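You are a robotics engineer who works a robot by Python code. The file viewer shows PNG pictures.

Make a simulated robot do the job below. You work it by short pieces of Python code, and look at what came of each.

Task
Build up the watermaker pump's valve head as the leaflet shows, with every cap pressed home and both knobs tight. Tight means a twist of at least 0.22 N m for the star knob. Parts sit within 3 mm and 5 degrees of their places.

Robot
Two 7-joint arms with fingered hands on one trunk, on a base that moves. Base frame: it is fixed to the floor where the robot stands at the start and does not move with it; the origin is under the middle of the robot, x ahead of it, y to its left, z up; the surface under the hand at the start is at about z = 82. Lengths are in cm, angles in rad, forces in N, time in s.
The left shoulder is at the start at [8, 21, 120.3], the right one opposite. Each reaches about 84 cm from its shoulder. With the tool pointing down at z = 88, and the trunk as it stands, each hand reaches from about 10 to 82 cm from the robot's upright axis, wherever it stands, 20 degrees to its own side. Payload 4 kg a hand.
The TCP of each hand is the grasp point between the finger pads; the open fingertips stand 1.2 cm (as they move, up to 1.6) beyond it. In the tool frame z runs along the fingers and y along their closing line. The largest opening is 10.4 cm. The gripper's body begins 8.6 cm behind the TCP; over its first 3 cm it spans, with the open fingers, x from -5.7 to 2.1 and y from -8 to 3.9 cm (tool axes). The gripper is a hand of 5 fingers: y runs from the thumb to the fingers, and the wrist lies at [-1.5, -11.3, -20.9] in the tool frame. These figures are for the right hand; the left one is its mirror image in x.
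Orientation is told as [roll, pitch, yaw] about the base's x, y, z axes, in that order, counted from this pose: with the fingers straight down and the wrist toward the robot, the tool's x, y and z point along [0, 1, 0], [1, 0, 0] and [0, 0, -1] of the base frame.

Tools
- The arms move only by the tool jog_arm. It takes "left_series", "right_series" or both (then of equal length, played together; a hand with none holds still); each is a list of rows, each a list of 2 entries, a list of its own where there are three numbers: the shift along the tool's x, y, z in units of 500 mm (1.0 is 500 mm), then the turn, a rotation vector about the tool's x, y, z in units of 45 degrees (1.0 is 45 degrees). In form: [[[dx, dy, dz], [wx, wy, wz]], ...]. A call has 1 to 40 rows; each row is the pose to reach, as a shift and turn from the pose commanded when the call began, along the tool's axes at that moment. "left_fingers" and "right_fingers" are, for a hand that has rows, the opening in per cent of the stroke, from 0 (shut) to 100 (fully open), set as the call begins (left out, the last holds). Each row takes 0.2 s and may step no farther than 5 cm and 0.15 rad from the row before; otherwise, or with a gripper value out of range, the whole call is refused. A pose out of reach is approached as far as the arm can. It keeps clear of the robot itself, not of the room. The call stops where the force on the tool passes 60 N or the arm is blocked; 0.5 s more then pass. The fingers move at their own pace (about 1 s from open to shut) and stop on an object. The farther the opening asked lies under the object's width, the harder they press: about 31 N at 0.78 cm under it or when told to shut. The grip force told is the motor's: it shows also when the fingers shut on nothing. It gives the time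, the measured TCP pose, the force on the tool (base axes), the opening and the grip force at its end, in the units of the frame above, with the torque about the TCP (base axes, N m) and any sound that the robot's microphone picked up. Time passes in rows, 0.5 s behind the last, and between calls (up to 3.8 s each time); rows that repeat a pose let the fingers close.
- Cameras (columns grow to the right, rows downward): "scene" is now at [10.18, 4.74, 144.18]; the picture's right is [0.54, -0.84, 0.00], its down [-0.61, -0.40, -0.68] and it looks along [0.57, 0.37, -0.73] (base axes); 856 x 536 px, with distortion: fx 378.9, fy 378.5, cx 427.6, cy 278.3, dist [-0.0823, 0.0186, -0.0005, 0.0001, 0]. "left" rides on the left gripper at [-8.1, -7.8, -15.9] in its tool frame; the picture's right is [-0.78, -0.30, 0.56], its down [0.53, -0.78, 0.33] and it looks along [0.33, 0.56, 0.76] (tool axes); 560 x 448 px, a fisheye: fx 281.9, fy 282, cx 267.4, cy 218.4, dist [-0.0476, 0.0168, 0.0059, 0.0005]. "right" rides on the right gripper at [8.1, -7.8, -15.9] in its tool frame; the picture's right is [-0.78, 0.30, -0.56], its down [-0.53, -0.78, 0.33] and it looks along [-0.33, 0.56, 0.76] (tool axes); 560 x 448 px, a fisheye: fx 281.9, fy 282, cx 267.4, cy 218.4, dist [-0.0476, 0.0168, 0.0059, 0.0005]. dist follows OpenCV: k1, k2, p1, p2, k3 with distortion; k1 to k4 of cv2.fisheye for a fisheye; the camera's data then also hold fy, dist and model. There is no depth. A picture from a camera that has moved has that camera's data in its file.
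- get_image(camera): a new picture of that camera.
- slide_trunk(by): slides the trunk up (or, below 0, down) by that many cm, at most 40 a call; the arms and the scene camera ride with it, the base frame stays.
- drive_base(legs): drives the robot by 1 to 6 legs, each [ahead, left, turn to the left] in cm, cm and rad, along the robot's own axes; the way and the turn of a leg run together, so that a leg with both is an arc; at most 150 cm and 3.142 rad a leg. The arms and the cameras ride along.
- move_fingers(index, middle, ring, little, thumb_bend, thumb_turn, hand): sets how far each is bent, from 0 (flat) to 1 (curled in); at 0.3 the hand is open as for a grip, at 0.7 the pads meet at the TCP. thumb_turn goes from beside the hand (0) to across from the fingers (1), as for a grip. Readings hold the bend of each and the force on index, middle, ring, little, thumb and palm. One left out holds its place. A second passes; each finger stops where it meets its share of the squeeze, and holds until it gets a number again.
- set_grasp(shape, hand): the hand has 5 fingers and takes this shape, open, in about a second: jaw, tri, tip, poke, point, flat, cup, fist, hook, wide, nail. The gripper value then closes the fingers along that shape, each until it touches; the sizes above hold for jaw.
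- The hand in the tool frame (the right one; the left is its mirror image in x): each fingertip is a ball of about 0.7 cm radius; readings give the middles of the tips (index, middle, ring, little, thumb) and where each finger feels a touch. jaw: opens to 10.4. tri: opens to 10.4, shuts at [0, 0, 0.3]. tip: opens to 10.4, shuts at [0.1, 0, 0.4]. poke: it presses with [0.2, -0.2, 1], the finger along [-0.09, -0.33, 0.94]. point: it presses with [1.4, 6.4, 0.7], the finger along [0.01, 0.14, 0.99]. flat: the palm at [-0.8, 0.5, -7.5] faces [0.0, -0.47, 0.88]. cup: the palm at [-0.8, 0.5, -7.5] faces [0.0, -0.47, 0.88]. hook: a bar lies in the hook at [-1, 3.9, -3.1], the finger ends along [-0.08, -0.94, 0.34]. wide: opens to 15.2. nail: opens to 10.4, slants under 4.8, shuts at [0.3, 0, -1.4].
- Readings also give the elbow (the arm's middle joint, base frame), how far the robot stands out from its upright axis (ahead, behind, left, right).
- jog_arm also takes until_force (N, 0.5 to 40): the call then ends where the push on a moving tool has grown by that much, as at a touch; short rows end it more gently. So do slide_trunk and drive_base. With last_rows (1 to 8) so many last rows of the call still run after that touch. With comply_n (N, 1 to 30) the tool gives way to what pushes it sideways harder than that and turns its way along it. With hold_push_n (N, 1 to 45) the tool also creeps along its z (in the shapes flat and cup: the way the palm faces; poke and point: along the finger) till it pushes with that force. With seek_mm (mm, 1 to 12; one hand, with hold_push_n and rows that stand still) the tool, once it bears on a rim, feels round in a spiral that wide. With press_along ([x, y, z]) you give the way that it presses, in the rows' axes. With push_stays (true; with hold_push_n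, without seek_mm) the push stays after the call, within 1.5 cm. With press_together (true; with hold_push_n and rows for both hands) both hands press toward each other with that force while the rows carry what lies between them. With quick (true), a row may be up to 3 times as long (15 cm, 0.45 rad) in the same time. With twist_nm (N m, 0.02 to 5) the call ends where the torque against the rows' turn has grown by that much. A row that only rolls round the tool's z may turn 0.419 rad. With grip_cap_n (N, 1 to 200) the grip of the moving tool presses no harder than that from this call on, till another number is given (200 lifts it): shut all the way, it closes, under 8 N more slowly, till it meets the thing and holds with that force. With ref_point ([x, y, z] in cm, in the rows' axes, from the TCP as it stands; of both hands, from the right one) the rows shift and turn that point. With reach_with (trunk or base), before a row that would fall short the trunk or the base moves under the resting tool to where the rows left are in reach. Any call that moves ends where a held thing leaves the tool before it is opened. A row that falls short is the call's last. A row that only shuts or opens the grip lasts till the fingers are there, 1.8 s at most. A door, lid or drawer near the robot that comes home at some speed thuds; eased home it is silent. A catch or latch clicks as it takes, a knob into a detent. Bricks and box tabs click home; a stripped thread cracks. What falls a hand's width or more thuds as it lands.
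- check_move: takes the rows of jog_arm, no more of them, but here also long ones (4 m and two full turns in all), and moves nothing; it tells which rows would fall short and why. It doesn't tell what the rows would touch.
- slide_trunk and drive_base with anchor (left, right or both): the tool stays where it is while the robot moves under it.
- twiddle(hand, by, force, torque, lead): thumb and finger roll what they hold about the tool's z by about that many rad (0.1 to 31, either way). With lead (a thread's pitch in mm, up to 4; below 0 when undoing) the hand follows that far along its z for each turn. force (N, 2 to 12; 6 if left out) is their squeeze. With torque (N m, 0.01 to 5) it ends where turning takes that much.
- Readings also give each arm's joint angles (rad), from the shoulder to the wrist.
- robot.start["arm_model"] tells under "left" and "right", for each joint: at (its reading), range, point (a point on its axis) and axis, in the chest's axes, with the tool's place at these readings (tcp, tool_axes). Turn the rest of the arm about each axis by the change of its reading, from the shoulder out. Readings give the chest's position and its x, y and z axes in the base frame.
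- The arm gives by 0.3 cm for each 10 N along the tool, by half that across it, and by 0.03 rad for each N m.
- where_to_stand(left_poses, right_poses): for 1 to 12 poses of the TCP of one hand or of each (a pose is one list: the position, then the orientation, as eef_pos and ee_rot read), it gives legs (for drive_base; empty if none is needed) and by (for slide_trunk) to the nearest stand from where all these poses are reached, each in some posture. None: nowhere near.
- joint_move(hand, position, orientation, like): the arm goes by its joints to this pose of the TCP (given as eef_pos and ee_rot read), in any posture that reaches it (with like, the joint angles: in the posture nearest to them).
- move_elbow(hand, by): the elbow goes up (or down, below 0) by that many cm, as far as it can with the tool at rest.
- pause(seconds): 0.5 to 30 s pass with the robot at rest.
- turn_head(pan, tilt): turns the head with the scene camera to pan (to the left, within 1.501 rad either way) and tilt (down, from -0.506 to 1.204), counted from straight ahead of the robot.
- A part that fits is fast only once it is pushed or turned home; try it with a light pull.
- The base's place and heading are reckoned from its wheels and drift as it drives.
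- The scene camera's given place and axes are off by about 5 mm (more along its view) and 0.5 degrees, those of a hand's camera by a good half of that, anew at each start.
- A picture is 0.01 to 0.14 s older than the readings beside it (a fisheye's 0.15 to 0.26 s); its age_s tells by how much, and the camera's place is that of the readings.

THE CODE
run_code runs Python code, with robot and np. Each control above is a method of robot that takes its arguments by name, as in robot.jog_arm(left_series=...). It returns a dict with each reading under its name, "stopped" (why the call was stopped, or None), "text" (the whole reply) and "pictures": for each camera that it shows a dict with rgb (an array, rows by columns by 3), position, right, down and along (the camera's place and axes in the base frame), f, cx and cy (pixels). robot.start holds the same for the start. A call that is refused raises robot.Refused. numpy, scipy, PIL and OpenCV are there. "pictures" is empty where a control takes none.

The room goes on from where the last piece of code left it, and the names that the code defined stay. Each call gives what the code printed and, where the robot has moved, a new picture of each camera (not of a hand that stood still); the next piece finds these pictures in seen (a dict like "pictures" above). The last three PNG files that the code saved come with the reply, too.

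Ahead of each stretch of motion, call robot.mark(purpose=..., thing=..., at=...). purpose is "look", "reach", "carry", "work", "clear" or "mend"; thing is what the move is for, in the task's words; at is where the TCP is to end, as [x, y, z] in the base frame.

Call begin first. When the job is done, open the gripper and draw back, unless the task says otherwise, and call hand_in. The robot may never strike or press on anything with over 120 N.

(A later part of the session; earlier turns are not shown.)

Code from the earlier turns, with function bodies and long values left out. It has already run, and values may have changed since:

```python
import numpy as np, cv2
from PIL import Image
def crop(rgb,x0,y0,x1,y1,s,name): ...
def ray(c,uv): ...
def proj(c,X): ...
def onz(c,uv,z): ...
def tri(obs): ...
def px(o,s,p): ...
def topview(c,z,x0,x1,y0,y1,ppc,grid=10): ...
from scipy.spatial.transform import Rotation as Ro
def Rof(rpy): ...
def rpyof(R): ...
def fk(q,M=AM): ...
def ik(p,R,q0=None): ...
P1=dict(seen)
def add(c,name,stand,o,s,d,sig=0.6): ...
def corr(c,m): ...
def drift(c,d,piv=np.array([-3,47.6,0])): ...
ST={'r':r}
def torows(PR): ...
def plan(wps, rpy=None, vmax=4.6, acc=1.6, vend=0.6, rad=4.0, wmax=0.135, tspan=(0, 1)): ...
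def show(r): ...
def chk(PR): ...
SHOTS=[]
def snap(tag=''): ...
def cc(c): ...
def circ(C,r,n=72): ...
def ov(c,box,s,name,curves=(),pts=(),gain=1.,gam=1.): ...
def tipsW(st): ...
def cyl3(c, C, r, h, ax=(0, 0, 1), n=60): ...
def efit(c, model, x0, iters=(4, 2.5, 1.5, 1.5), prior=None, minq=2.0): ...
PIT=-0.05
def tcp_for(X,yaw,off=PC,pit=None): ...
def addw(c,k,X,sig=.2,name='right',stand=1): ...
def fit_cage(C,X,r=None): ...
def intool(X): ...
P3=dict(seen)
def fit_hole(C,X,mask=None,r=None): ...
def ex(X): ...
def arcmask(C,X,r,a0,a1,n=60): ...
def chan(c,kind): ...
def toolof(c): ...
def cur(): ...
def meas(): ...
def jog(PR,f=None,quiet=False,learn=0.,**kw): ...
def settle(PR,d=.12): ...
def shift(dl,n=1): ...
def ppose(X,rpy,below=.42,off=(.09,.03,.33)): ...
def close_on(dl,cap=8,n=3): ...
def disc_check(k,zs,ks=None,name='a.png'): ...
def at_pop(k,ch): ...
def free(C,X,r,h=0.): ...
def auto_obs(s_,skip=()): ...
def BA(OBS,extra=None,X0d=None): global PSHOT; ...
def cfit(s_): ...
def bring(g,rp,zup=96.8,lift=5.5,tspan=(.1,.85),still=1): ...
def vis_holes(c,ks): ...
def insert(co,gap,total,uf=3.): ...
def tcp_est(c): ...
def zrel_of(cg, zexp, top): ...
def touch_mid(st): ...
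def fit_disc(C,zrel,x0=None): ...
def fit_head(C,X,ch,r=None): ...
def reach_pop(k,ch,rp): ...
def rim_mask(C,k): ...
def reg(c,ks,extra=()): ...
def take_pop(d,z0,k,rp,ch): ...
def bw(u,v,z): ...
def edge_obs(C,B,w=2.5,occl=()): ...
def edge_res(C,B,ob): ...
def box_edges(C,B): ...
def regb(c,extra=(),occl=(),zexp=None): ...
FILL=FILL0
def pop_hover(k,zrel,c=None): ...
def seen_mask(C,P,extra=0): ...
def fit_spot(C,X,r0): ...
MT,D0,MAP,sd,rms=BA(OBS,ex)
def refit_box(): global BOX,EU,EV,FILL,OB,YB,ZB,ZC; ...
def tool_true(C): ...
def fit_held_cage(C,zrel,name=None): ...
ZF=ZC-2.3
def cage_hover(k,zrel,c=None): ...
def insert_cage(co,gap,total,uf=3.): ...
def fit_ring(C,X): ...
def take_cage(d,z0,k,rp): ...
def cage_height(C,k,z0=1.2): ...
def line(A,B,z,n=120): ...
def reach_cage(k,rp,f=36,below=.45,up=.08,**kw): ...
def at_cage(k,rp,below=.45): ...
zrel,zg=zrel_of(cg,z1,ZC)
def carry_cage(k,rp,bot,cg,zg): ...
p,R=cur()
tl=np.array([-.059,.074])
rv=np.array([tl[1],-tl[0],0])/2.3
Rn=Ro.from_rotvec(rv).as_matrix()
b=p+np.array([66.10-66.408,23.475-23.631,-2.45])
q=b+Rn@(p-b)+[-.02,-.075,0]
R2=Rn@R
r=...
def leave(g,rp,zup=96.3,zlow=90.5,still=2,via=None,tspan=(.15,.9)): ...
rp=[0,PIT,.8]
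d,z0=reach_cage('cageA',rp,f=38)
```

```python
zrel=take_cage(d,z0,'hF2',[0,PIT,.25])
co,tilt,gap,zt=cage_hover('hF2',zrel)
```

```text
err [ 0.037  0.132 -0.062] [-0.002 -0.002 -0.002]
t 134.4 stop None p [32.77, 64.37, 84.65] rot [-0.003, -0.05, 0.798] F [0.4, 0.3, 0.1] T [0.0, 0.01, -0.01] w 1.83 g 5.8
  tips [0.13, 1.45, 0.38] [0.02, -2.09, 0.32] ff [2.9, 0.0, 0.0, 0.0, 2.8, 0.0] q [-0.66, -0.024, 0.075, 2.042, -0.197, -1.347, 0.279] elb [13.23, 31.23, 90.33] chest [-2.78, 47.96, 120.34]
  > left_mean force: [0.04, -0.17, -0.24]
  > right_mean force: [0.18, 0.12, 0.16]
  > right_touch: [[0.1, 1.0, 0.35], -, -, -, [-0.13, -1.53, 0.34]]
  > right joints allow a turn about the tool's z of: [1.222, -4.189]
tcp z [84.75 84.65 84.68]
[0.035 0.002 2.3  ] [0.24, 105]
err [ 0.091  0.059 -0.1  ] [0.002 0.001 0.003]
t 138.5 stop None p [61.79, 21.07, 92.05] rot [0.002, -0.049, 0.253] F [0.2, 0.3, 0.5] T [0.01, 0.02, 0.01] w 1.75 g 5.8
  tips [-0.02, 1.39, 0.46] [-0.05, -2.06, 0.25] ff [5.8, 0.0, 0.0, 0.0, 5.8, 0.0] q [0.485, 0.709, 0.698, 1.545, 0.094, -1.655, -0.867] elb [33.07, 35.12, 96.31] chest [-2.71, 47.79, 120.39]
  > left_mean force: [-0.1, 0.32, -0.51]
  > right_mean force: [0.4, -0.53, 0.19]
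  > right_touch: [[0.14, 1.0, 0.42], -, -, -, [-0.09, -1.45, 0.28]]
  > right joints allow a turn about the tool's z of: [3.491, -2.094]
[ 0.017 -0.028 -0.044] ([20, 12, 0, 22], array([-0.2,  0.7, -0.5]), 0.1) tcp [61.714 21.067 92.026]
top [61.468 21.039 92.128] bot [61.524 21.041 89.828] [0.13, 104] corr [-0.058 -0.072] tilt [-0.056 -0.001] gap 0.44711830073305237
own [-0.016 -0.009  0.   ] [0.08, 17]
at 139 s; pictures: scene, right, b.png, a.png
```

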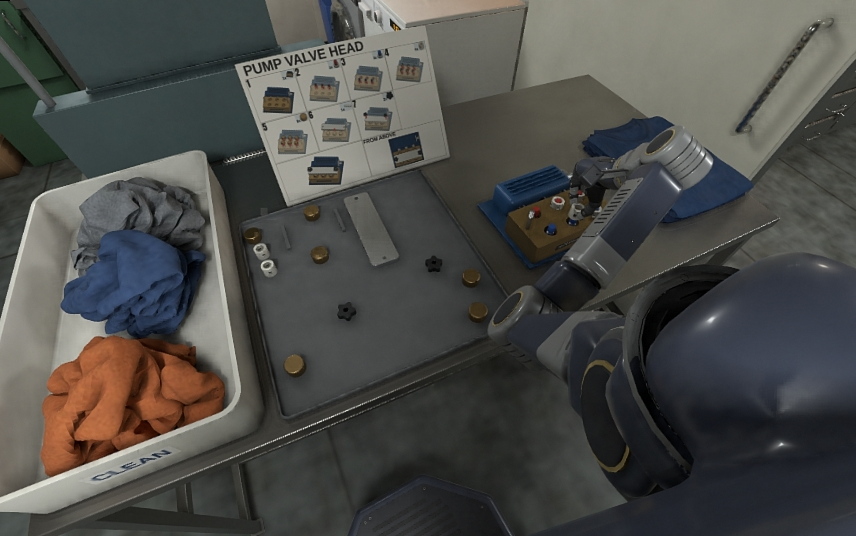

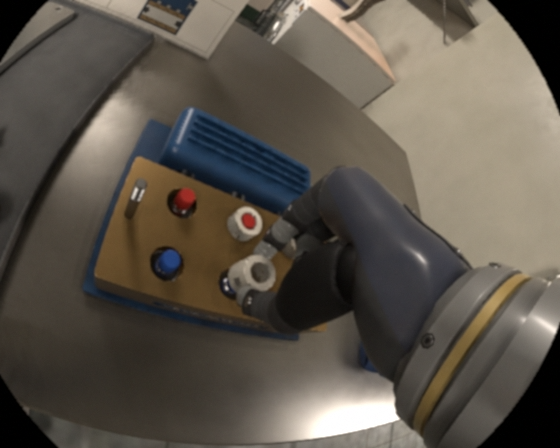

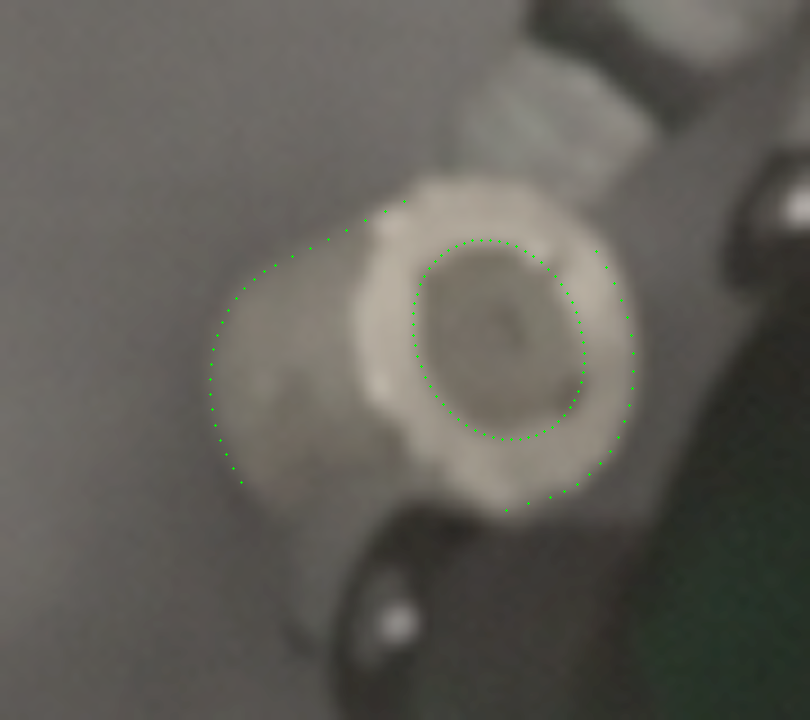

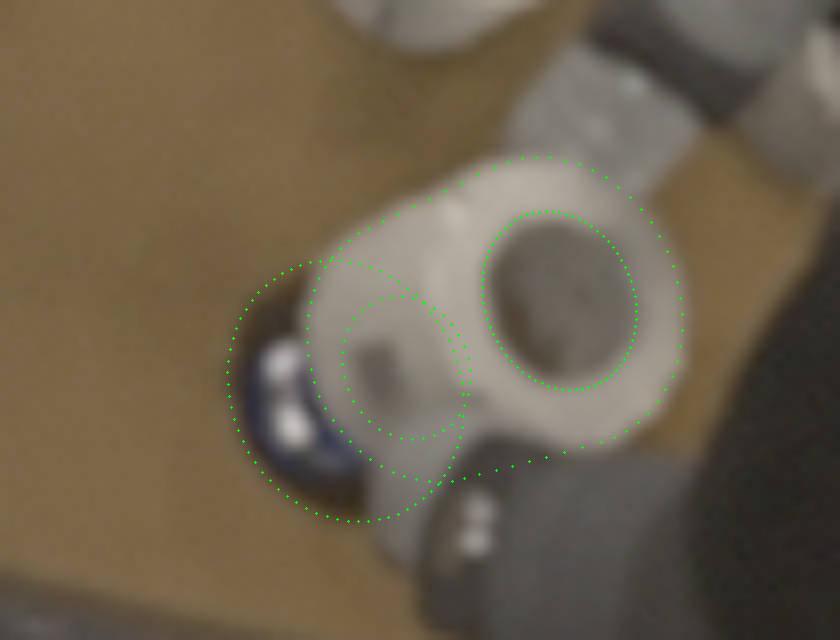

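```python
r=insert_cage([-.04,-.09],gap,zt-89.66)
```

```text
err [-0.034 -0.08   0.056] [0.001 0.001 0.003]
t 140.9 stop None p [61.67, 20.87, 89.79] rot [0.002, -0.049, 0.253] F [0.2, -1.3, 0.0] T [-0.01, 0.01, 0.02] w 1.65 g 5.6
  tips [0.02, 1.54, 0.45] [0.12, -1.87, 0.31] ff [5.6, 0.1, 0.0, 0.1, 5.7, 0.1] q [0.48, 0.661, 0.712, 1.522, 0.12, -1.595, -0.883] elb [31.47, 35.32, 95.81] chest [-2.71, 47.78, 120.39]
  > right_touch: [[0.17, 1.11, 0.48], -, -, -, [0.02, -1.35, 0.33]]
  > right joints allow a turn about the tool's z of: [3.491, -2.269]
at 141 s; pictures: scene, right
```

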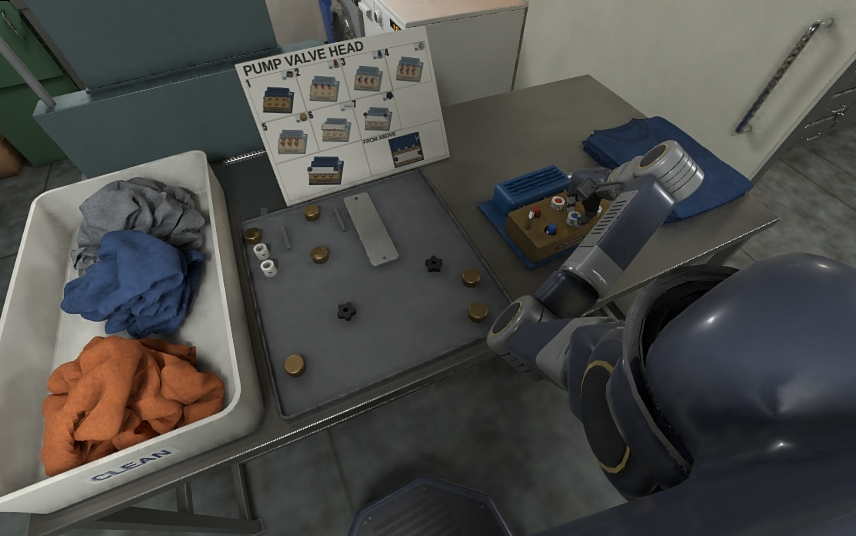

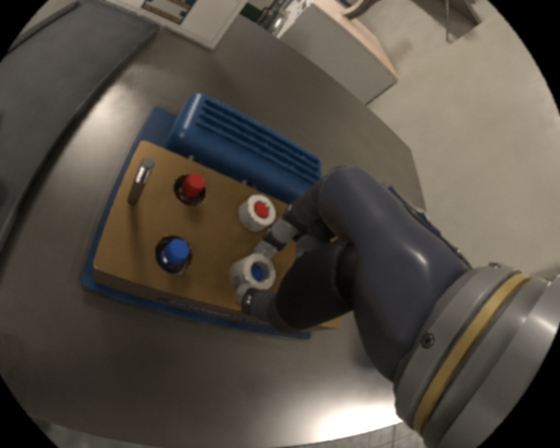

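```python
print([(i,s['tag']) for i,s in enumerate(SHOTS)][36:])
A=np.array([24.6,74.3,0]);B=np.array([76.5,98.8,0])
ims=[]
for C in (cc(SHOTS[0]),cc(SHOTS[26]),cc(P1['right']),cc([s for s in SHOTS if s['tag']=='at cageA'][0])):
    ims.append(ov(C,(0,0,400,340),1.6,None,curves=[line(A,B,94.,90)],gam=.8))
Image.fromarray(np.vstack([np.hstack(ims[:2]),np.hstack(ims[2:])])).save('a.png')
ov(corr(P3['scene'],MT['scene']),(150,130,330,440),3.5,'b.png',curves=[line(A,B,94.,90)],gam=.8);
```

```text
[(36, 'cage in hB3'), (37, 'at cageN'), (38, 'grip cage'), (39, 'grip cage'), (40, 'cage over hB2'), (41, 'cage over hB2'), (42, 'at cageA'), (43, 'grip cage'), (44, 'cage over hF2')]
at 141 s; pictures: a.png, b.png
```

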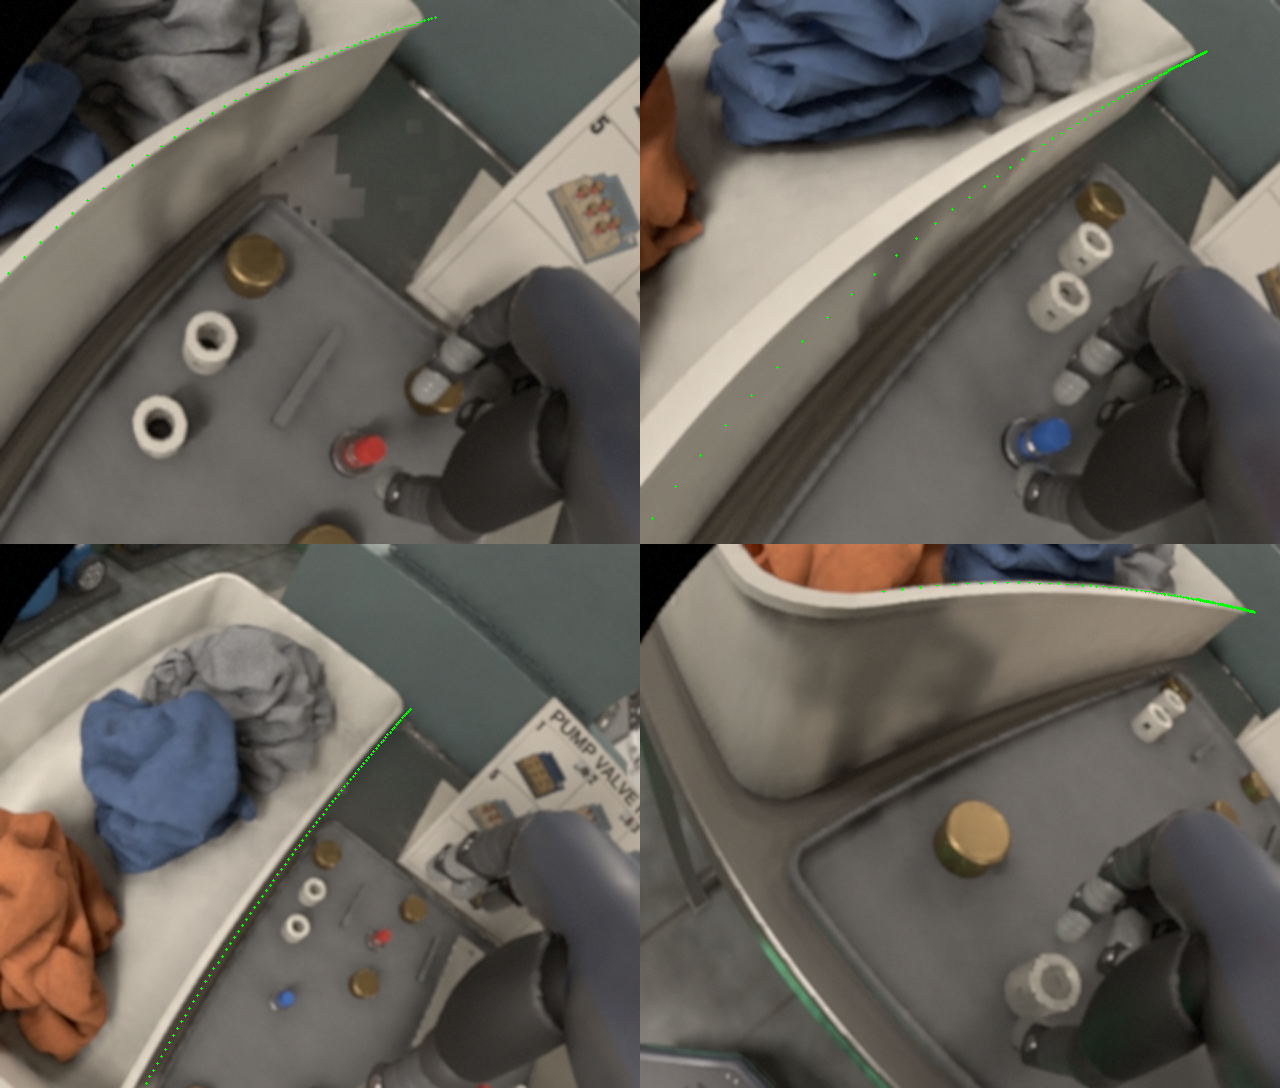

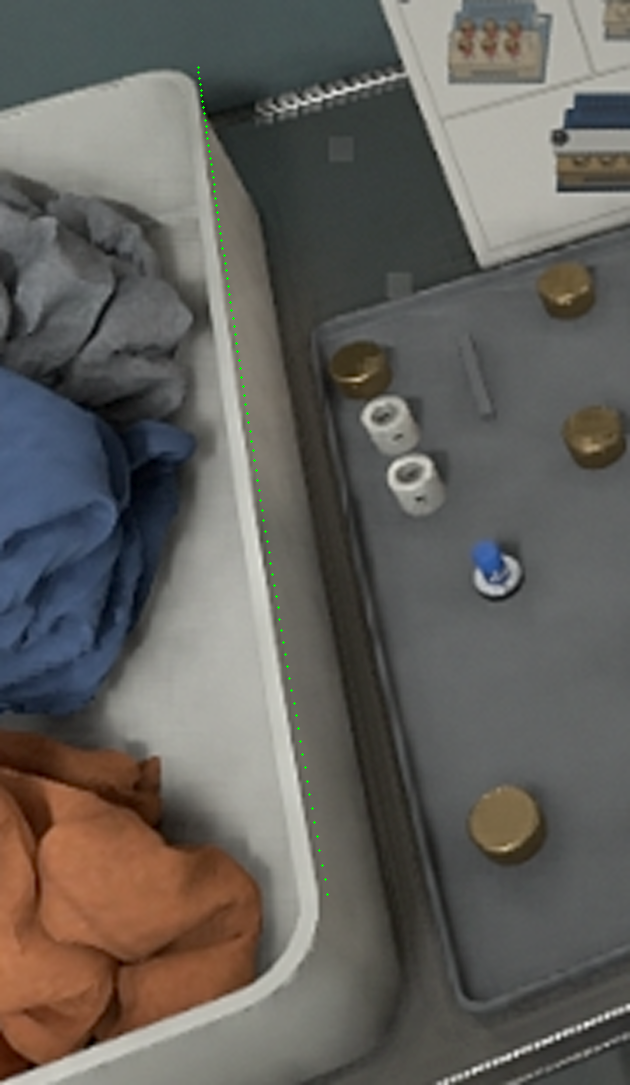

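```python
FILL['hF2']='cage'
rp=[0,PIT,.27]
d,z0=reach_cage('cage2',rp,f=35,up=.12)
```

```text
err [0.249 0.038 0.101] [0.001 0.    0.   ]
t 147.5 stop None p [52.27, 81.47, 84.91] rot [0.001, -0.05, 0.27] F [0.1, 0.0, 0.1] T [-0.01, 0.03, -0.02] w 3.62 g 0.0
  tips [-0.02, 2.57, 0.44] [-0.05, -2.58, 0.27] ff [0.0, 0.0, 0.0, 0.0, 0.0, 0.1] q [-0.604, 0.845, 0.208, 0.887, -0.611, -1.183, 0.747] elb [23.17, 52.59, 99.15] chest [-2.75, 48.06, 120.25]
  > left_mean force: [0.1, -0.02, -0.07]
  > right_mean force: [-0.34, -0.04, -0.04]
  > right joints allow a turn about the tool's z of: [0.698, -1.745]
[52.014 81.421 84.781] 0.785 [0.32, 101] [51.866 81.421 84.781]
move [-0.022 -0.041 -0.175]
at 148 s; pictures: scene, right, a.png
```

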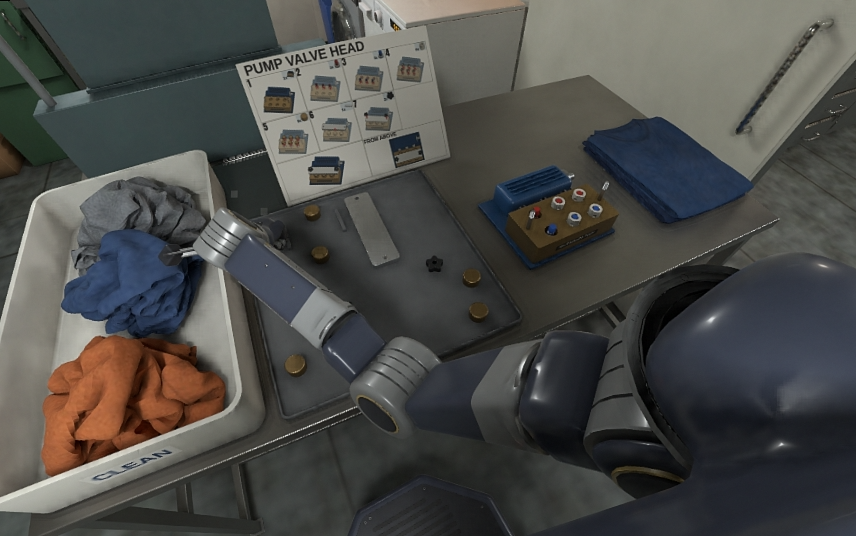

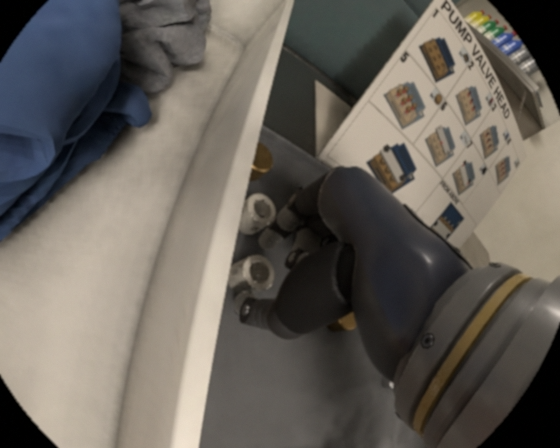

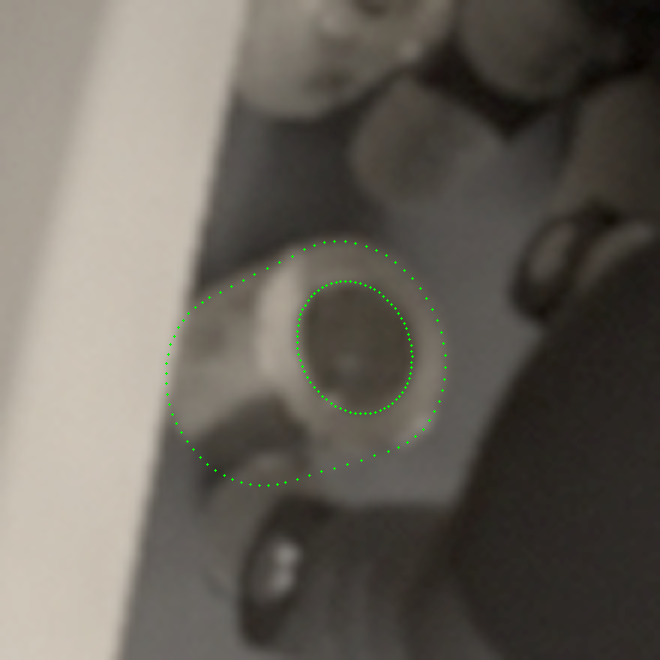

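```python
zrel=take_cage(d+[-.03,0,0],z0,'hB1',[0,PIT,.33])
co,tilt,gap,zt=cage_hover('hB1',zrel)
```

```text
err [-0.053 -0.111 -0.045] [ 0.001  0.    -0.002]
t 148.6 stop None p [52.04, 81.3, 84.64] rot [0.001, -0.05, 0.268] F [-0.3, -0.8, 0.5] T [0.0, -0.01, -0.01] w 2.24 g 6.3
  tips [-0.02, 1.89, 0.34] [0.01, -1.85, 0.37] ff [3.5, 0.0, 0.0, 0.0, 3.4, 0.1] q [-0.606, 0.841, 0.208, 0.888, -0.611, -1.182, 0.749] elb [23.21, 52.3, 98.75] chest [-2.75, 48.06, 120.25]
  > left_mean force: [0.17, -0.18, 0.46]
  > right_mean force: [-0.16, -0.18, -0.2]
  > right_touch: [[-0.07, 1.26, 0.26], -, -, -, [0.05, -1.19, 0.32]]
  > right joints allow a turn about the tool's z of: [0.698, -1.745]
tcp z [84.76 84.64 84.69]
[0.072 0.237 2.3  ] [0.22, 85]
err [-0.025  0.001  0.01 ] [ 0.003  0.    -0.002]
t 152.9 stop None p [63.46, 28.42, 92.16] rot [0.003, -0.051, 0.328] F [0.4, -1.1, -0.7] T [0.0, 0.02, 0.01] w 2.3 g 6.2
  tips [-0.02, 1.89, 0.34] [0.01, -1.71, 0.3] ff [5.1, 0.0, 0.1, 0.1, 5.3, 0.0] q [0.351, 0.682, 0.637, 1.559, 0.093, -1.614, -0.761] elb [31.63, 37.42, 95.86] chest [-2.62, 47.89, 120.27]
  > left_mean force: [-0.22, 0.36, -0.23]
  > right_mean force: [0.1, -0.19, 0.08]
  > right_touch: [[-0.12, 1.33, 0.28], -, -, -, [0.15, -1.14, 0.27]]
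  > right joints allow a turn about the tool's z of: [3.142, -2.094]
[-0.071  0.004 -0.018] ([40, 8, 9, 22], array([ 0.2,  0.7, -1.3]), 0.1) tcp [63.449 28.31  92.132]
top [63.545 28.518 92.2  ] bot [63.541 28.521 89.9  ] [0.1, 103] corr [-0.075 -0.173] tilt [ 0.003 -0.003] gap 0.5186968200477935
own [-0.018 -0.017  0.   ] [0.12, 17]
at 153 s; pictures: scene, right, b.png, a.png
```

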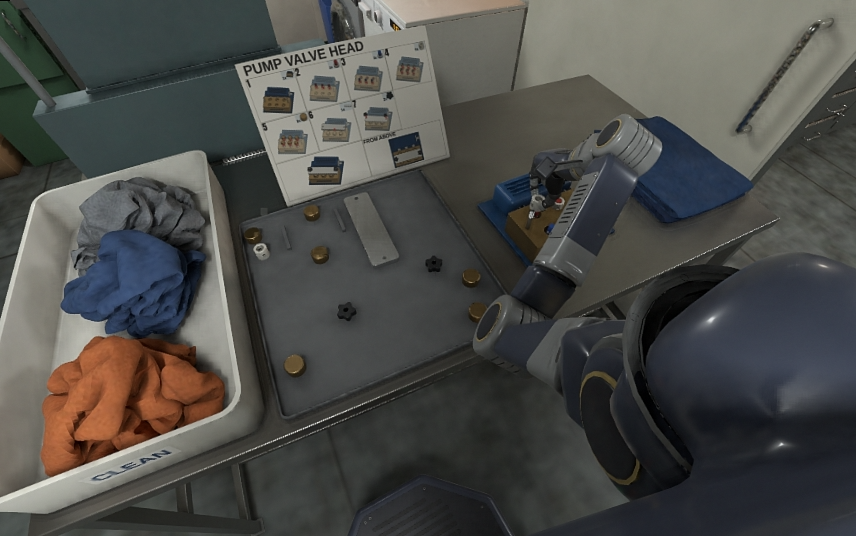

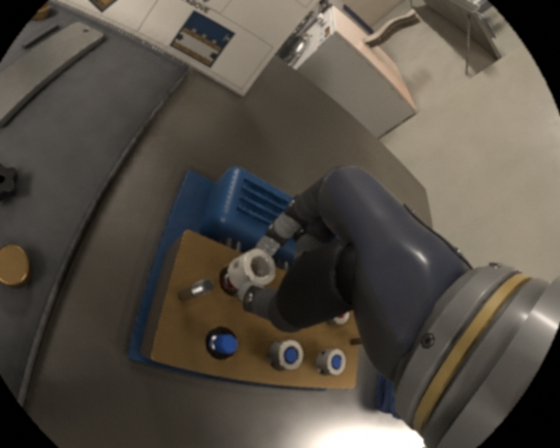

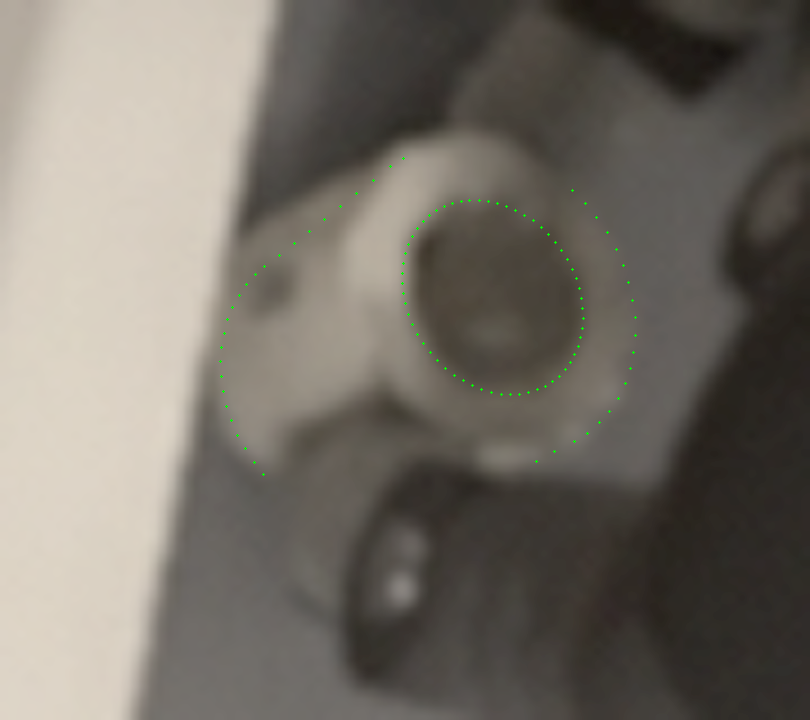

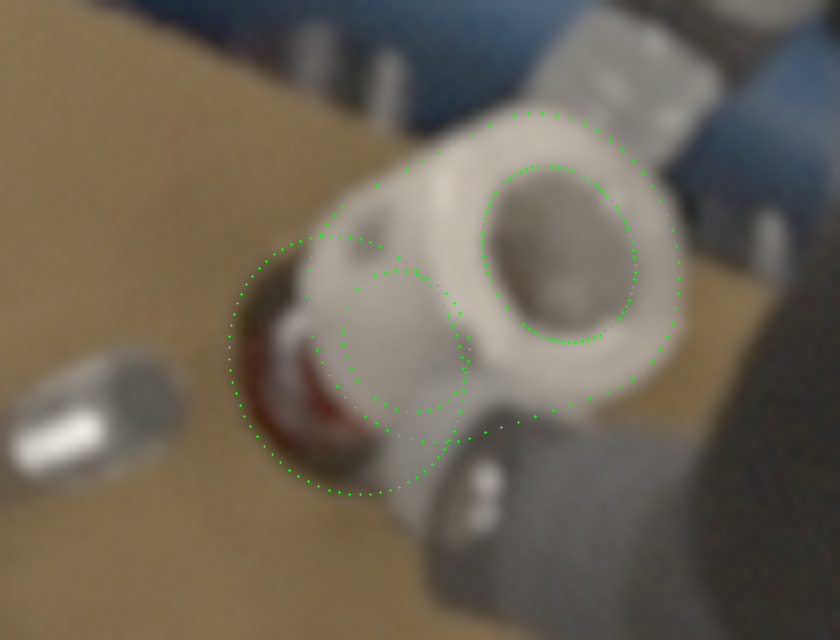

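```python
r=insert_cage([-.085,-.19],gap,zt-89.64)
```

```text
err [-0.017 -0.099 -0.013] [ 0.003  0.    -0.002]
t 156.0 stop None p [63.37, 28.13, 89.65] rot [0.003, -0.051, 0.328] F [0.0, 0.7, 0.0] T [0.0, -0.05, -0.01] w 2.35 g 6.9
  tips [-0.02, 1.89, 0.34] [-0.02, -1.71, 0.21] ff [5.6, 0.0, 0.1, 0.0, 4.6, 0.0] q [0.346, 0.63, 0.651, 1.538, 0.12, -1.552, -0.778] elb [30.37, 37.34, 94.93] chest [-2.61, 47.89, 120.27]
  > right_touch: [[-0.11, 1.43, 0.29], -, -, -, [-0.01, -1.15, 0.27]]
  > right joints allow a turn about the tool's z of: [3.316, -2.443]
at 156 s; pictures: scene, right
```

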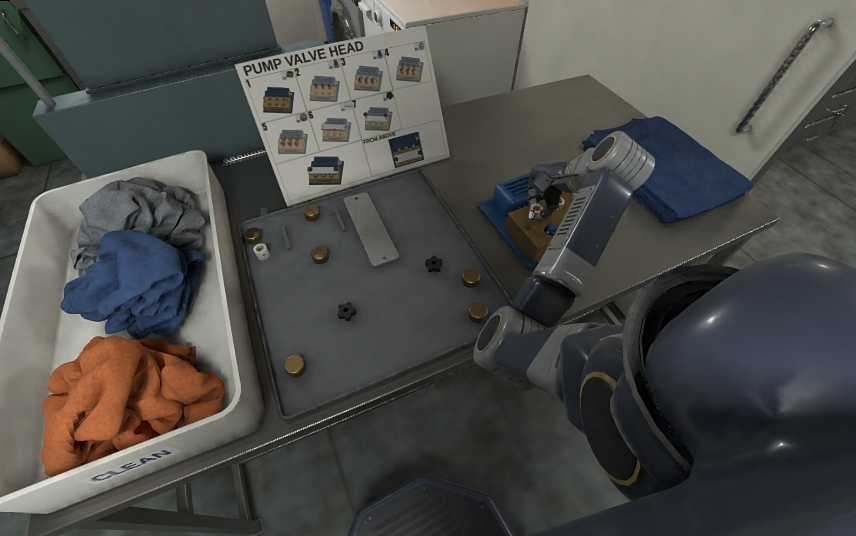

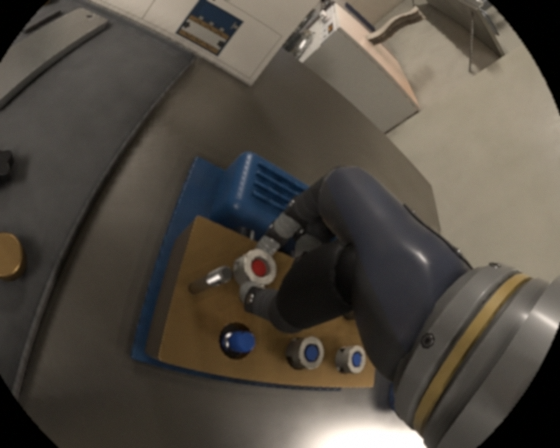

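```python
FILL['hB1']='cage';OFFC=(.03,-.08,.35)
rp=[0,PIT,.58]
d,z0=reach_cage('cage1',rp,f=35,up=.15)
```

```text
err [-0.135 -0.116 -0.137] [-0.005  0.006 -0.003]
t 162.2 stop None p [56.07, 84.0, 84.69] rot [-0.001, -0.042, 0.577] F [0.4, 0.6, -0.8] T [-0.04, -0.01, -0.01] w 3.78 g 0.1
  tips [-0.01, 2.33, 0.41] [-0.1, -2.65, 0.25] ff [0.0, 0.0, 0.0, 0.1, 0.1, 0.0] q [-0.494, 0.965, 0.244, 0.677, -0.417, -0.963, 0.34] elb [26.77, 53.45, 101.65] chest [-2.7, 48.01, 120.37]
  > left_mean force: [0.48, -0.04, -0.14]
  > right_mean force: [-0.17, -0.06, -0.05]
  > right joints allow a turn about the tool's z of: [0.698, -1.047]
[56.092 84.089 84.774] 0.785 [0.11, 110] [56.136 84.107 84.774]
move [ 0.1    0.104 -0.06 ]
at 162 s; pictures: scene, right, a.png
```

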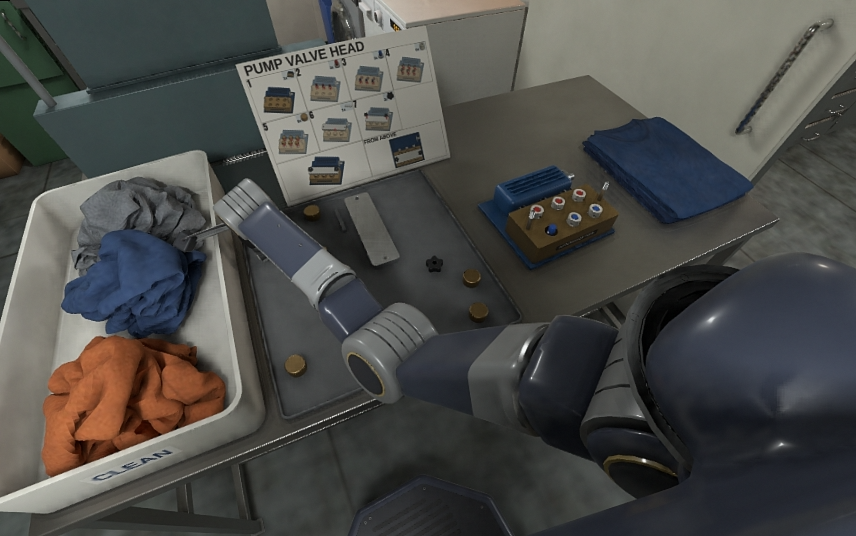

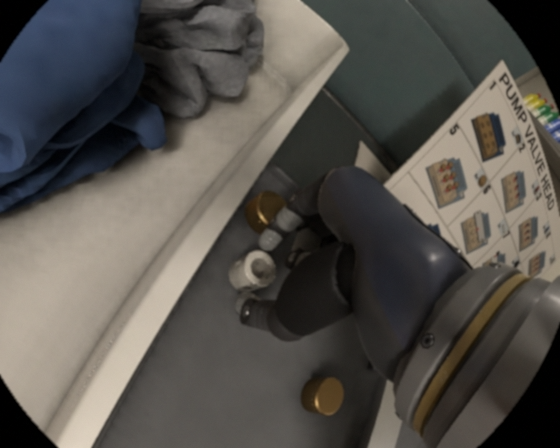

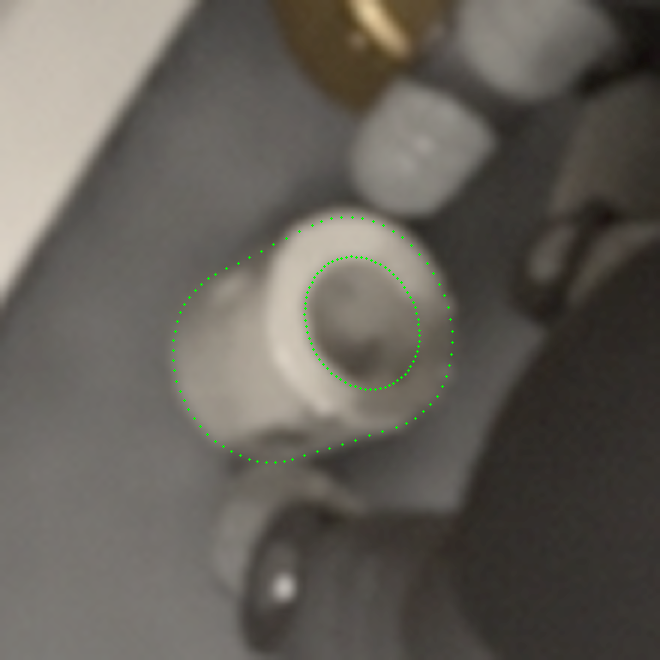

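```python
zrel=take_cage(d+[.04,.03,.02],z0+.02,'hF1',[0,PIT,.25])
co,tilt,gap,zt=cage_hover('hF1',zrel)
```

```text
err [-0.007  0.048  0.141] [-0.004  0.002 -0.002]
t 163.3 stop None p [56.27, 84.24, 84.86] rot [-0.003, -0.045, 0.578] F [-0.3, -0.5, 1.0] T [-0.01, 0.0, -0.02] w 2.1 g 5.5
  tips [-0.04, 1.74, 0.37] [0.03, -2.02, 0.25] ff [1.6, 0.1, 0.1, 0.0, 1.2, 0.0] q [-0.49, 0.974, 0.243, 0.66, -0.419, -0.956, 0.344] elb [26.83, 53.83, 101.96] chest [-2.7, 48.01, 120.37]
  > left_mean force: [0.09, 0.23, 0.02]
  > right_mean force: [-0.07, 0.29, -0.09]
  > right_touch: [[-0.08, 1.09, 0.38], -, -, -, [0.09, -1.35, 0.27]]
  > right joints allow a turn about the tool's z of: [0.698, -1.047]
tcp z [84.71 84.86 84.7 ]
[0.02  0.109 2.3  ] [0.16, 90]
err [-0.091  0.148  0.01 ] [-0.     0.004 -0.001]
t 168.5 stop None p [58.91, 26.16, 92.22] rot [0.001, -0.046, 0.249] F [0.6, 1.3, -0.1] T [0.0, 0.0, 0.02] w 2.33 g 6.2
  tips [-0.03, 1.61, 0.3] [-0.02, -1.94, 0.23] ff [4.9, 0.0, 0.0, 0.1, 4.9, 0.0] q [0.335, 0.588, 0.705, 1.735, 0.103, -1.684, -0.745] elb [29.63, 37.2, 94.45] chest [-2.67, 47.92, 120.22]
  > left_mean force: [-0.01, 0.27, 0.1]
  > right_mean force: [0.3, 0.04, -0.07]
  > right_touch: [[0.04, 1.21, 0.36], -, -, -, [0.04, -1.21, 0.32]]
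  > right joints allow a turn about the tool's z of: [3.665, -2.967]
[0.024 0.031 0.058] ([17, 8, 0, 22], array([-0.4, -1. , -1.2]), 0.09) tcp [58.95  26.009 92.237]
top [58.937 25.978 92.219] bot [58.984 26.024 89.919] [0.14, 103] corr [-0.126 -0.109] tilt [-0.047 -0.046] gap 0.5379747773759789
own [-0.017 -0.035  0.   ] [0.09, 17]
at 169 s; pictures: scene, right, b.png, a.png
```

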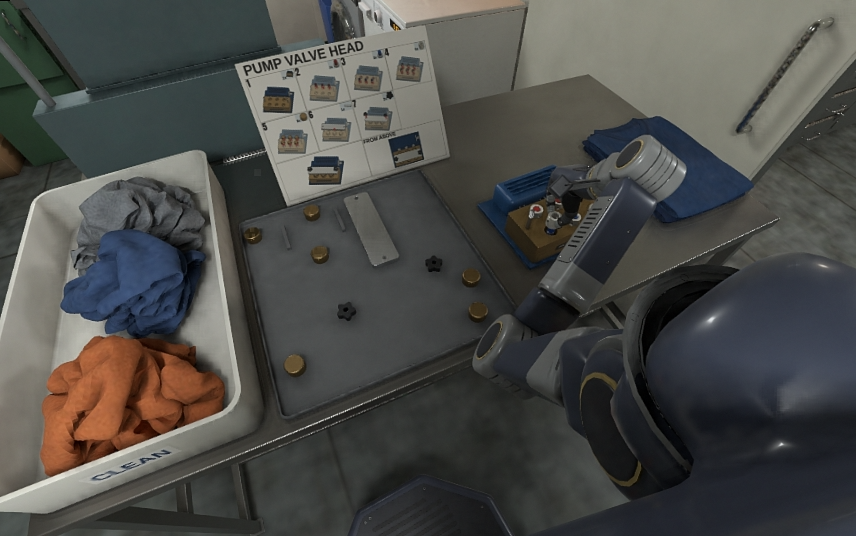

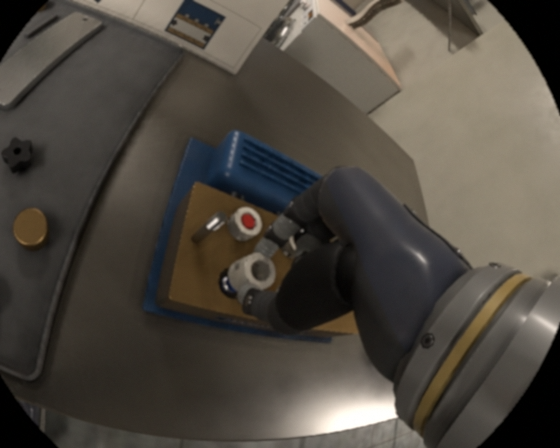

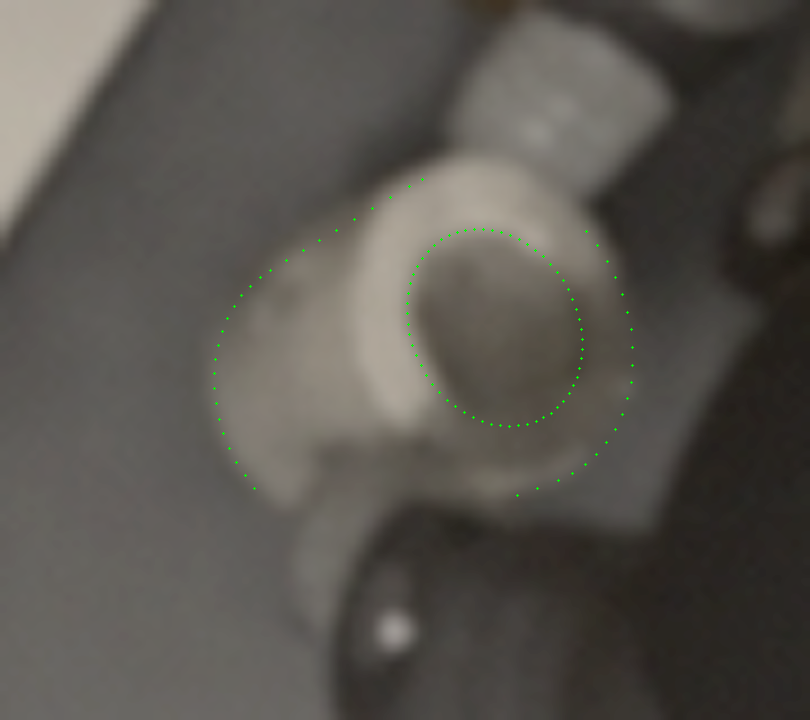

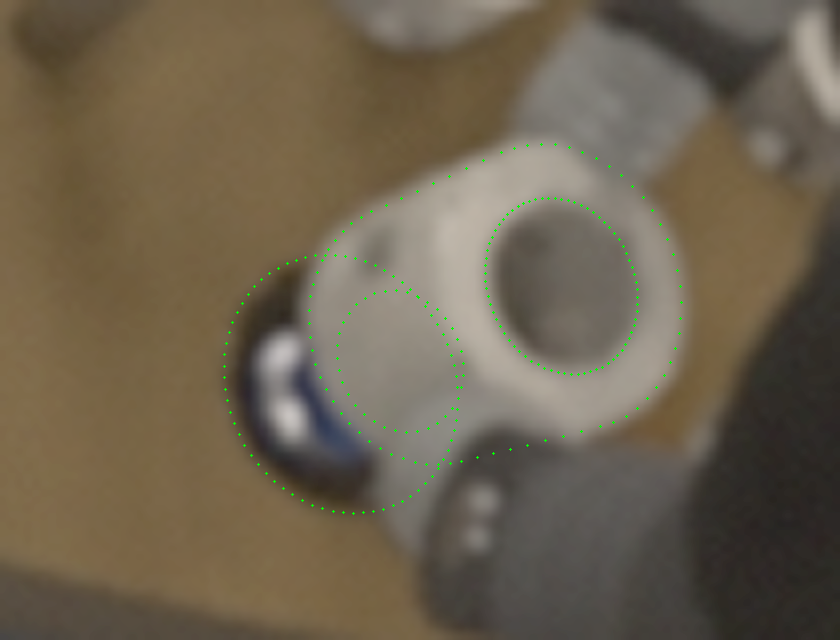

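```python
r=insert_cage([-.118,-.12],gap,zt-89.66)
```

```text
err [ 0.102 -0.126  0.032] [ 0.002  0.004 -0.001]
t 171.0 stop None p [58.94, 25.84, 89.67] rot [0.003, -0.046, 0.249] F [0.9, -0.8, 0.1] T [-0.01, 0.02, 0.0] w 2.33 g 5.7
  tips [-0.03, 1.61, 0.3] [-0.02, -1.94, 0.23] ff [4.8, 0.0, 0.1, 0.0, 4.9, 0.0] q [0.325, 0.529, 0.723, 1.709, 0.14, -1.611, -0.759] elb [27.97, 37.39, 93.25] chest [-2.67, 47.92, 120.22]
  > right_touch: [[0.02, 1.21, 0.29], -, -, -, [0.12, -1.32, 0.27]]
  > right joints allow a turn about the tool's z of: [3.665, -2.967]
at 171 s; pictures: scene, right
```

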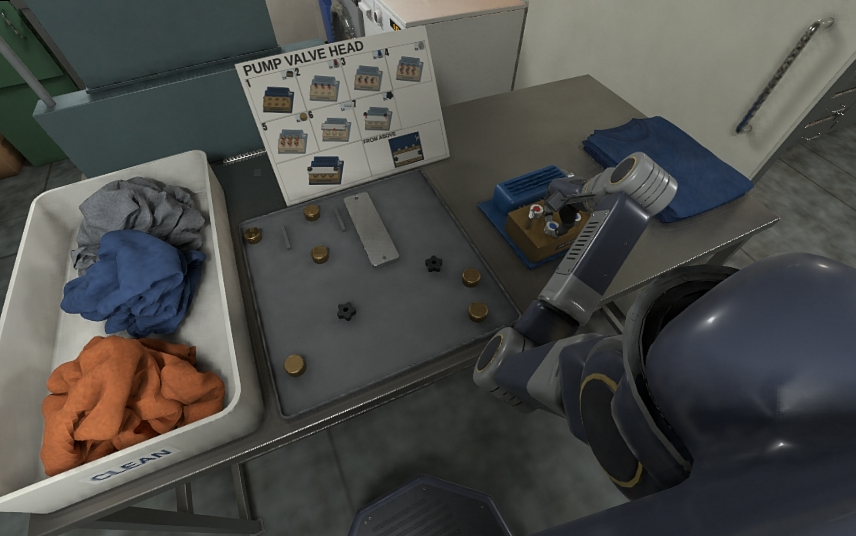

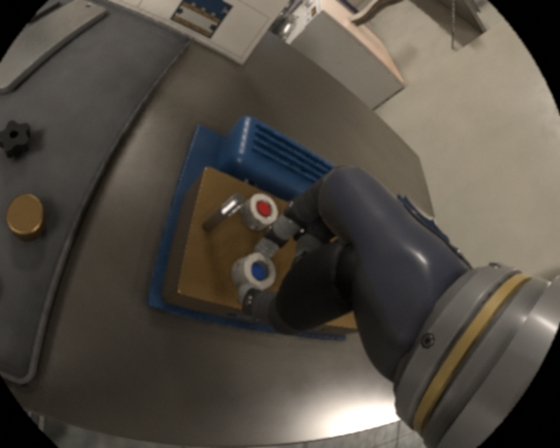

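```python
FILL['hF1']='cage';ZK=MAP['capMid'][2];RK=1.65;HK=ZK-ZF;print(ZK,HK)
OFFK=(.03,-.08,.33)
def chan(c,kind):
    a=255*(c['rgb']/255.)**2.2*4;R,G,B=a[...,0],a[...,1],a[...,2]
    if kind in('brass','nbrass'):
        a=c['rgb'].astype(float);R,G,B=a[...,0],a[...,1],a[...,2];return (R-B)/(R+B+20)*(200 if kind=='brass' else -200)
    if kind=='gold': return (R-B)*1.0-(R+B)*.12
    return {'red':R-G,'blue':B-R,'lum':(R+G+B)/3,'dark':-(R+G+B)/3,'hole':-R,'B':B,'nB':-B}[kind]
def finger_mask(C,P,rt=19,ri=9):
    p,R=tool_true(C);uv=proj(C,P);tw=proj(C,p+R@C['st']['right_fingertips'][4]);iw=proj(C,p+R@C['st']['right_fingertips'][0])
    mk=(np.linalg.norm(uv-tw-[-3,2],axis=1)>rt)&(np.linalg.norm(uv-iw,axis=1)>ri)
    return mk&~((uv[:,0]>tw[0])&(uv[:,1]>tw[1]-9))
def fit_cap(C,X,free_r=False):
    X=np.array(X,float);o=lambda x:cyl3(C,[x[0],x[1],X[2]-.06],x[2] if free_r else RK,HK-.06)
    mk=finger_mask(C,o([X[0],X[1],RK]))
    x,*e=efit(C,lambda x:[(o(x),'brass',mk)],[X[0],X[1]]+([RK] if free_r else []),iters=(4,2.5,1.5));return np.array([x[0],x[1],X[2]]),x[2:],e,o(x)[mk]
def at_cap(k,rp,below=.42):
    c=snap('at '+k);C=cc(c);now=tcp_est(c);C['position']=C['position']+now-toolof(c)[0]
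    X,a,e,cv=fit_cap(C,MAP[k],True);print(X,a,e,MAP[k])
    ov(C,(200,215,310,325),6,'a.png',curves=[cv],gam=.7)
    d=ppose(X,rp,below=below,off=OFFK)-now;print('move',d);return d,now[2]+d[2]
def reach_cap(k,rp,f=42,below=.42,up=.15,**kw):
    g=ppose(MAP[k],rp,below=below,off=OFFK)+[0,0,up]
    robot.mark(purpose='reach',thing='cap',at=list(g))
    PR=leave(g,rp,**kw);PR=PR+[PR[-1]]*2;t=robot.check_move(right_series=torows(PR))['text']
    assert 'every row is in reach' in t,t
    jog(PR,f=f,learn=.15);return at_cap(k,rp,below)
rp=[0,PIT,.5]
d,z0=reach_cap('capMid',rp)
```

```text
84.11762252304888 1.6409387360661896
err [-0.005 -0.115 -0.111] [-0.002  0.001 -0.001]
t 176.2 stop None p [55.78, 71.83, 84.07] rot [-0.001, -0.048, 0.499] F [0.0, -0.6, 0.1] T [0.01, 0.0, -0.04] w 4.4 g 0.1
  tips [-0.02, 2.85, 0.41] [0.02, -2.96, 0.15] ff [0.0, 0.0, 0.1, 0.0, 0.1, 0.1] q [-0.461, 0.628, 0.311, 1.232, -0.307, -1.145, 0.183] elb [22.85, 47.35, 94.97] chest [-2.64, 47.95, 120.35]
  > left_mean force: [-0.19, -0.29, -0.27]
  > right_mean force: [-0.29, 0.62, 0.06]
  > right joints allow a turn about the tool's z of: [1.571, -1.745]
[55.775 71.877 84.118] [1.648] [0.41, 58] [55.715 71.941 84.118]
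move [ 0.074 -0.012 -0.104]
at 176 s; pictures: scene, right, a.png
```

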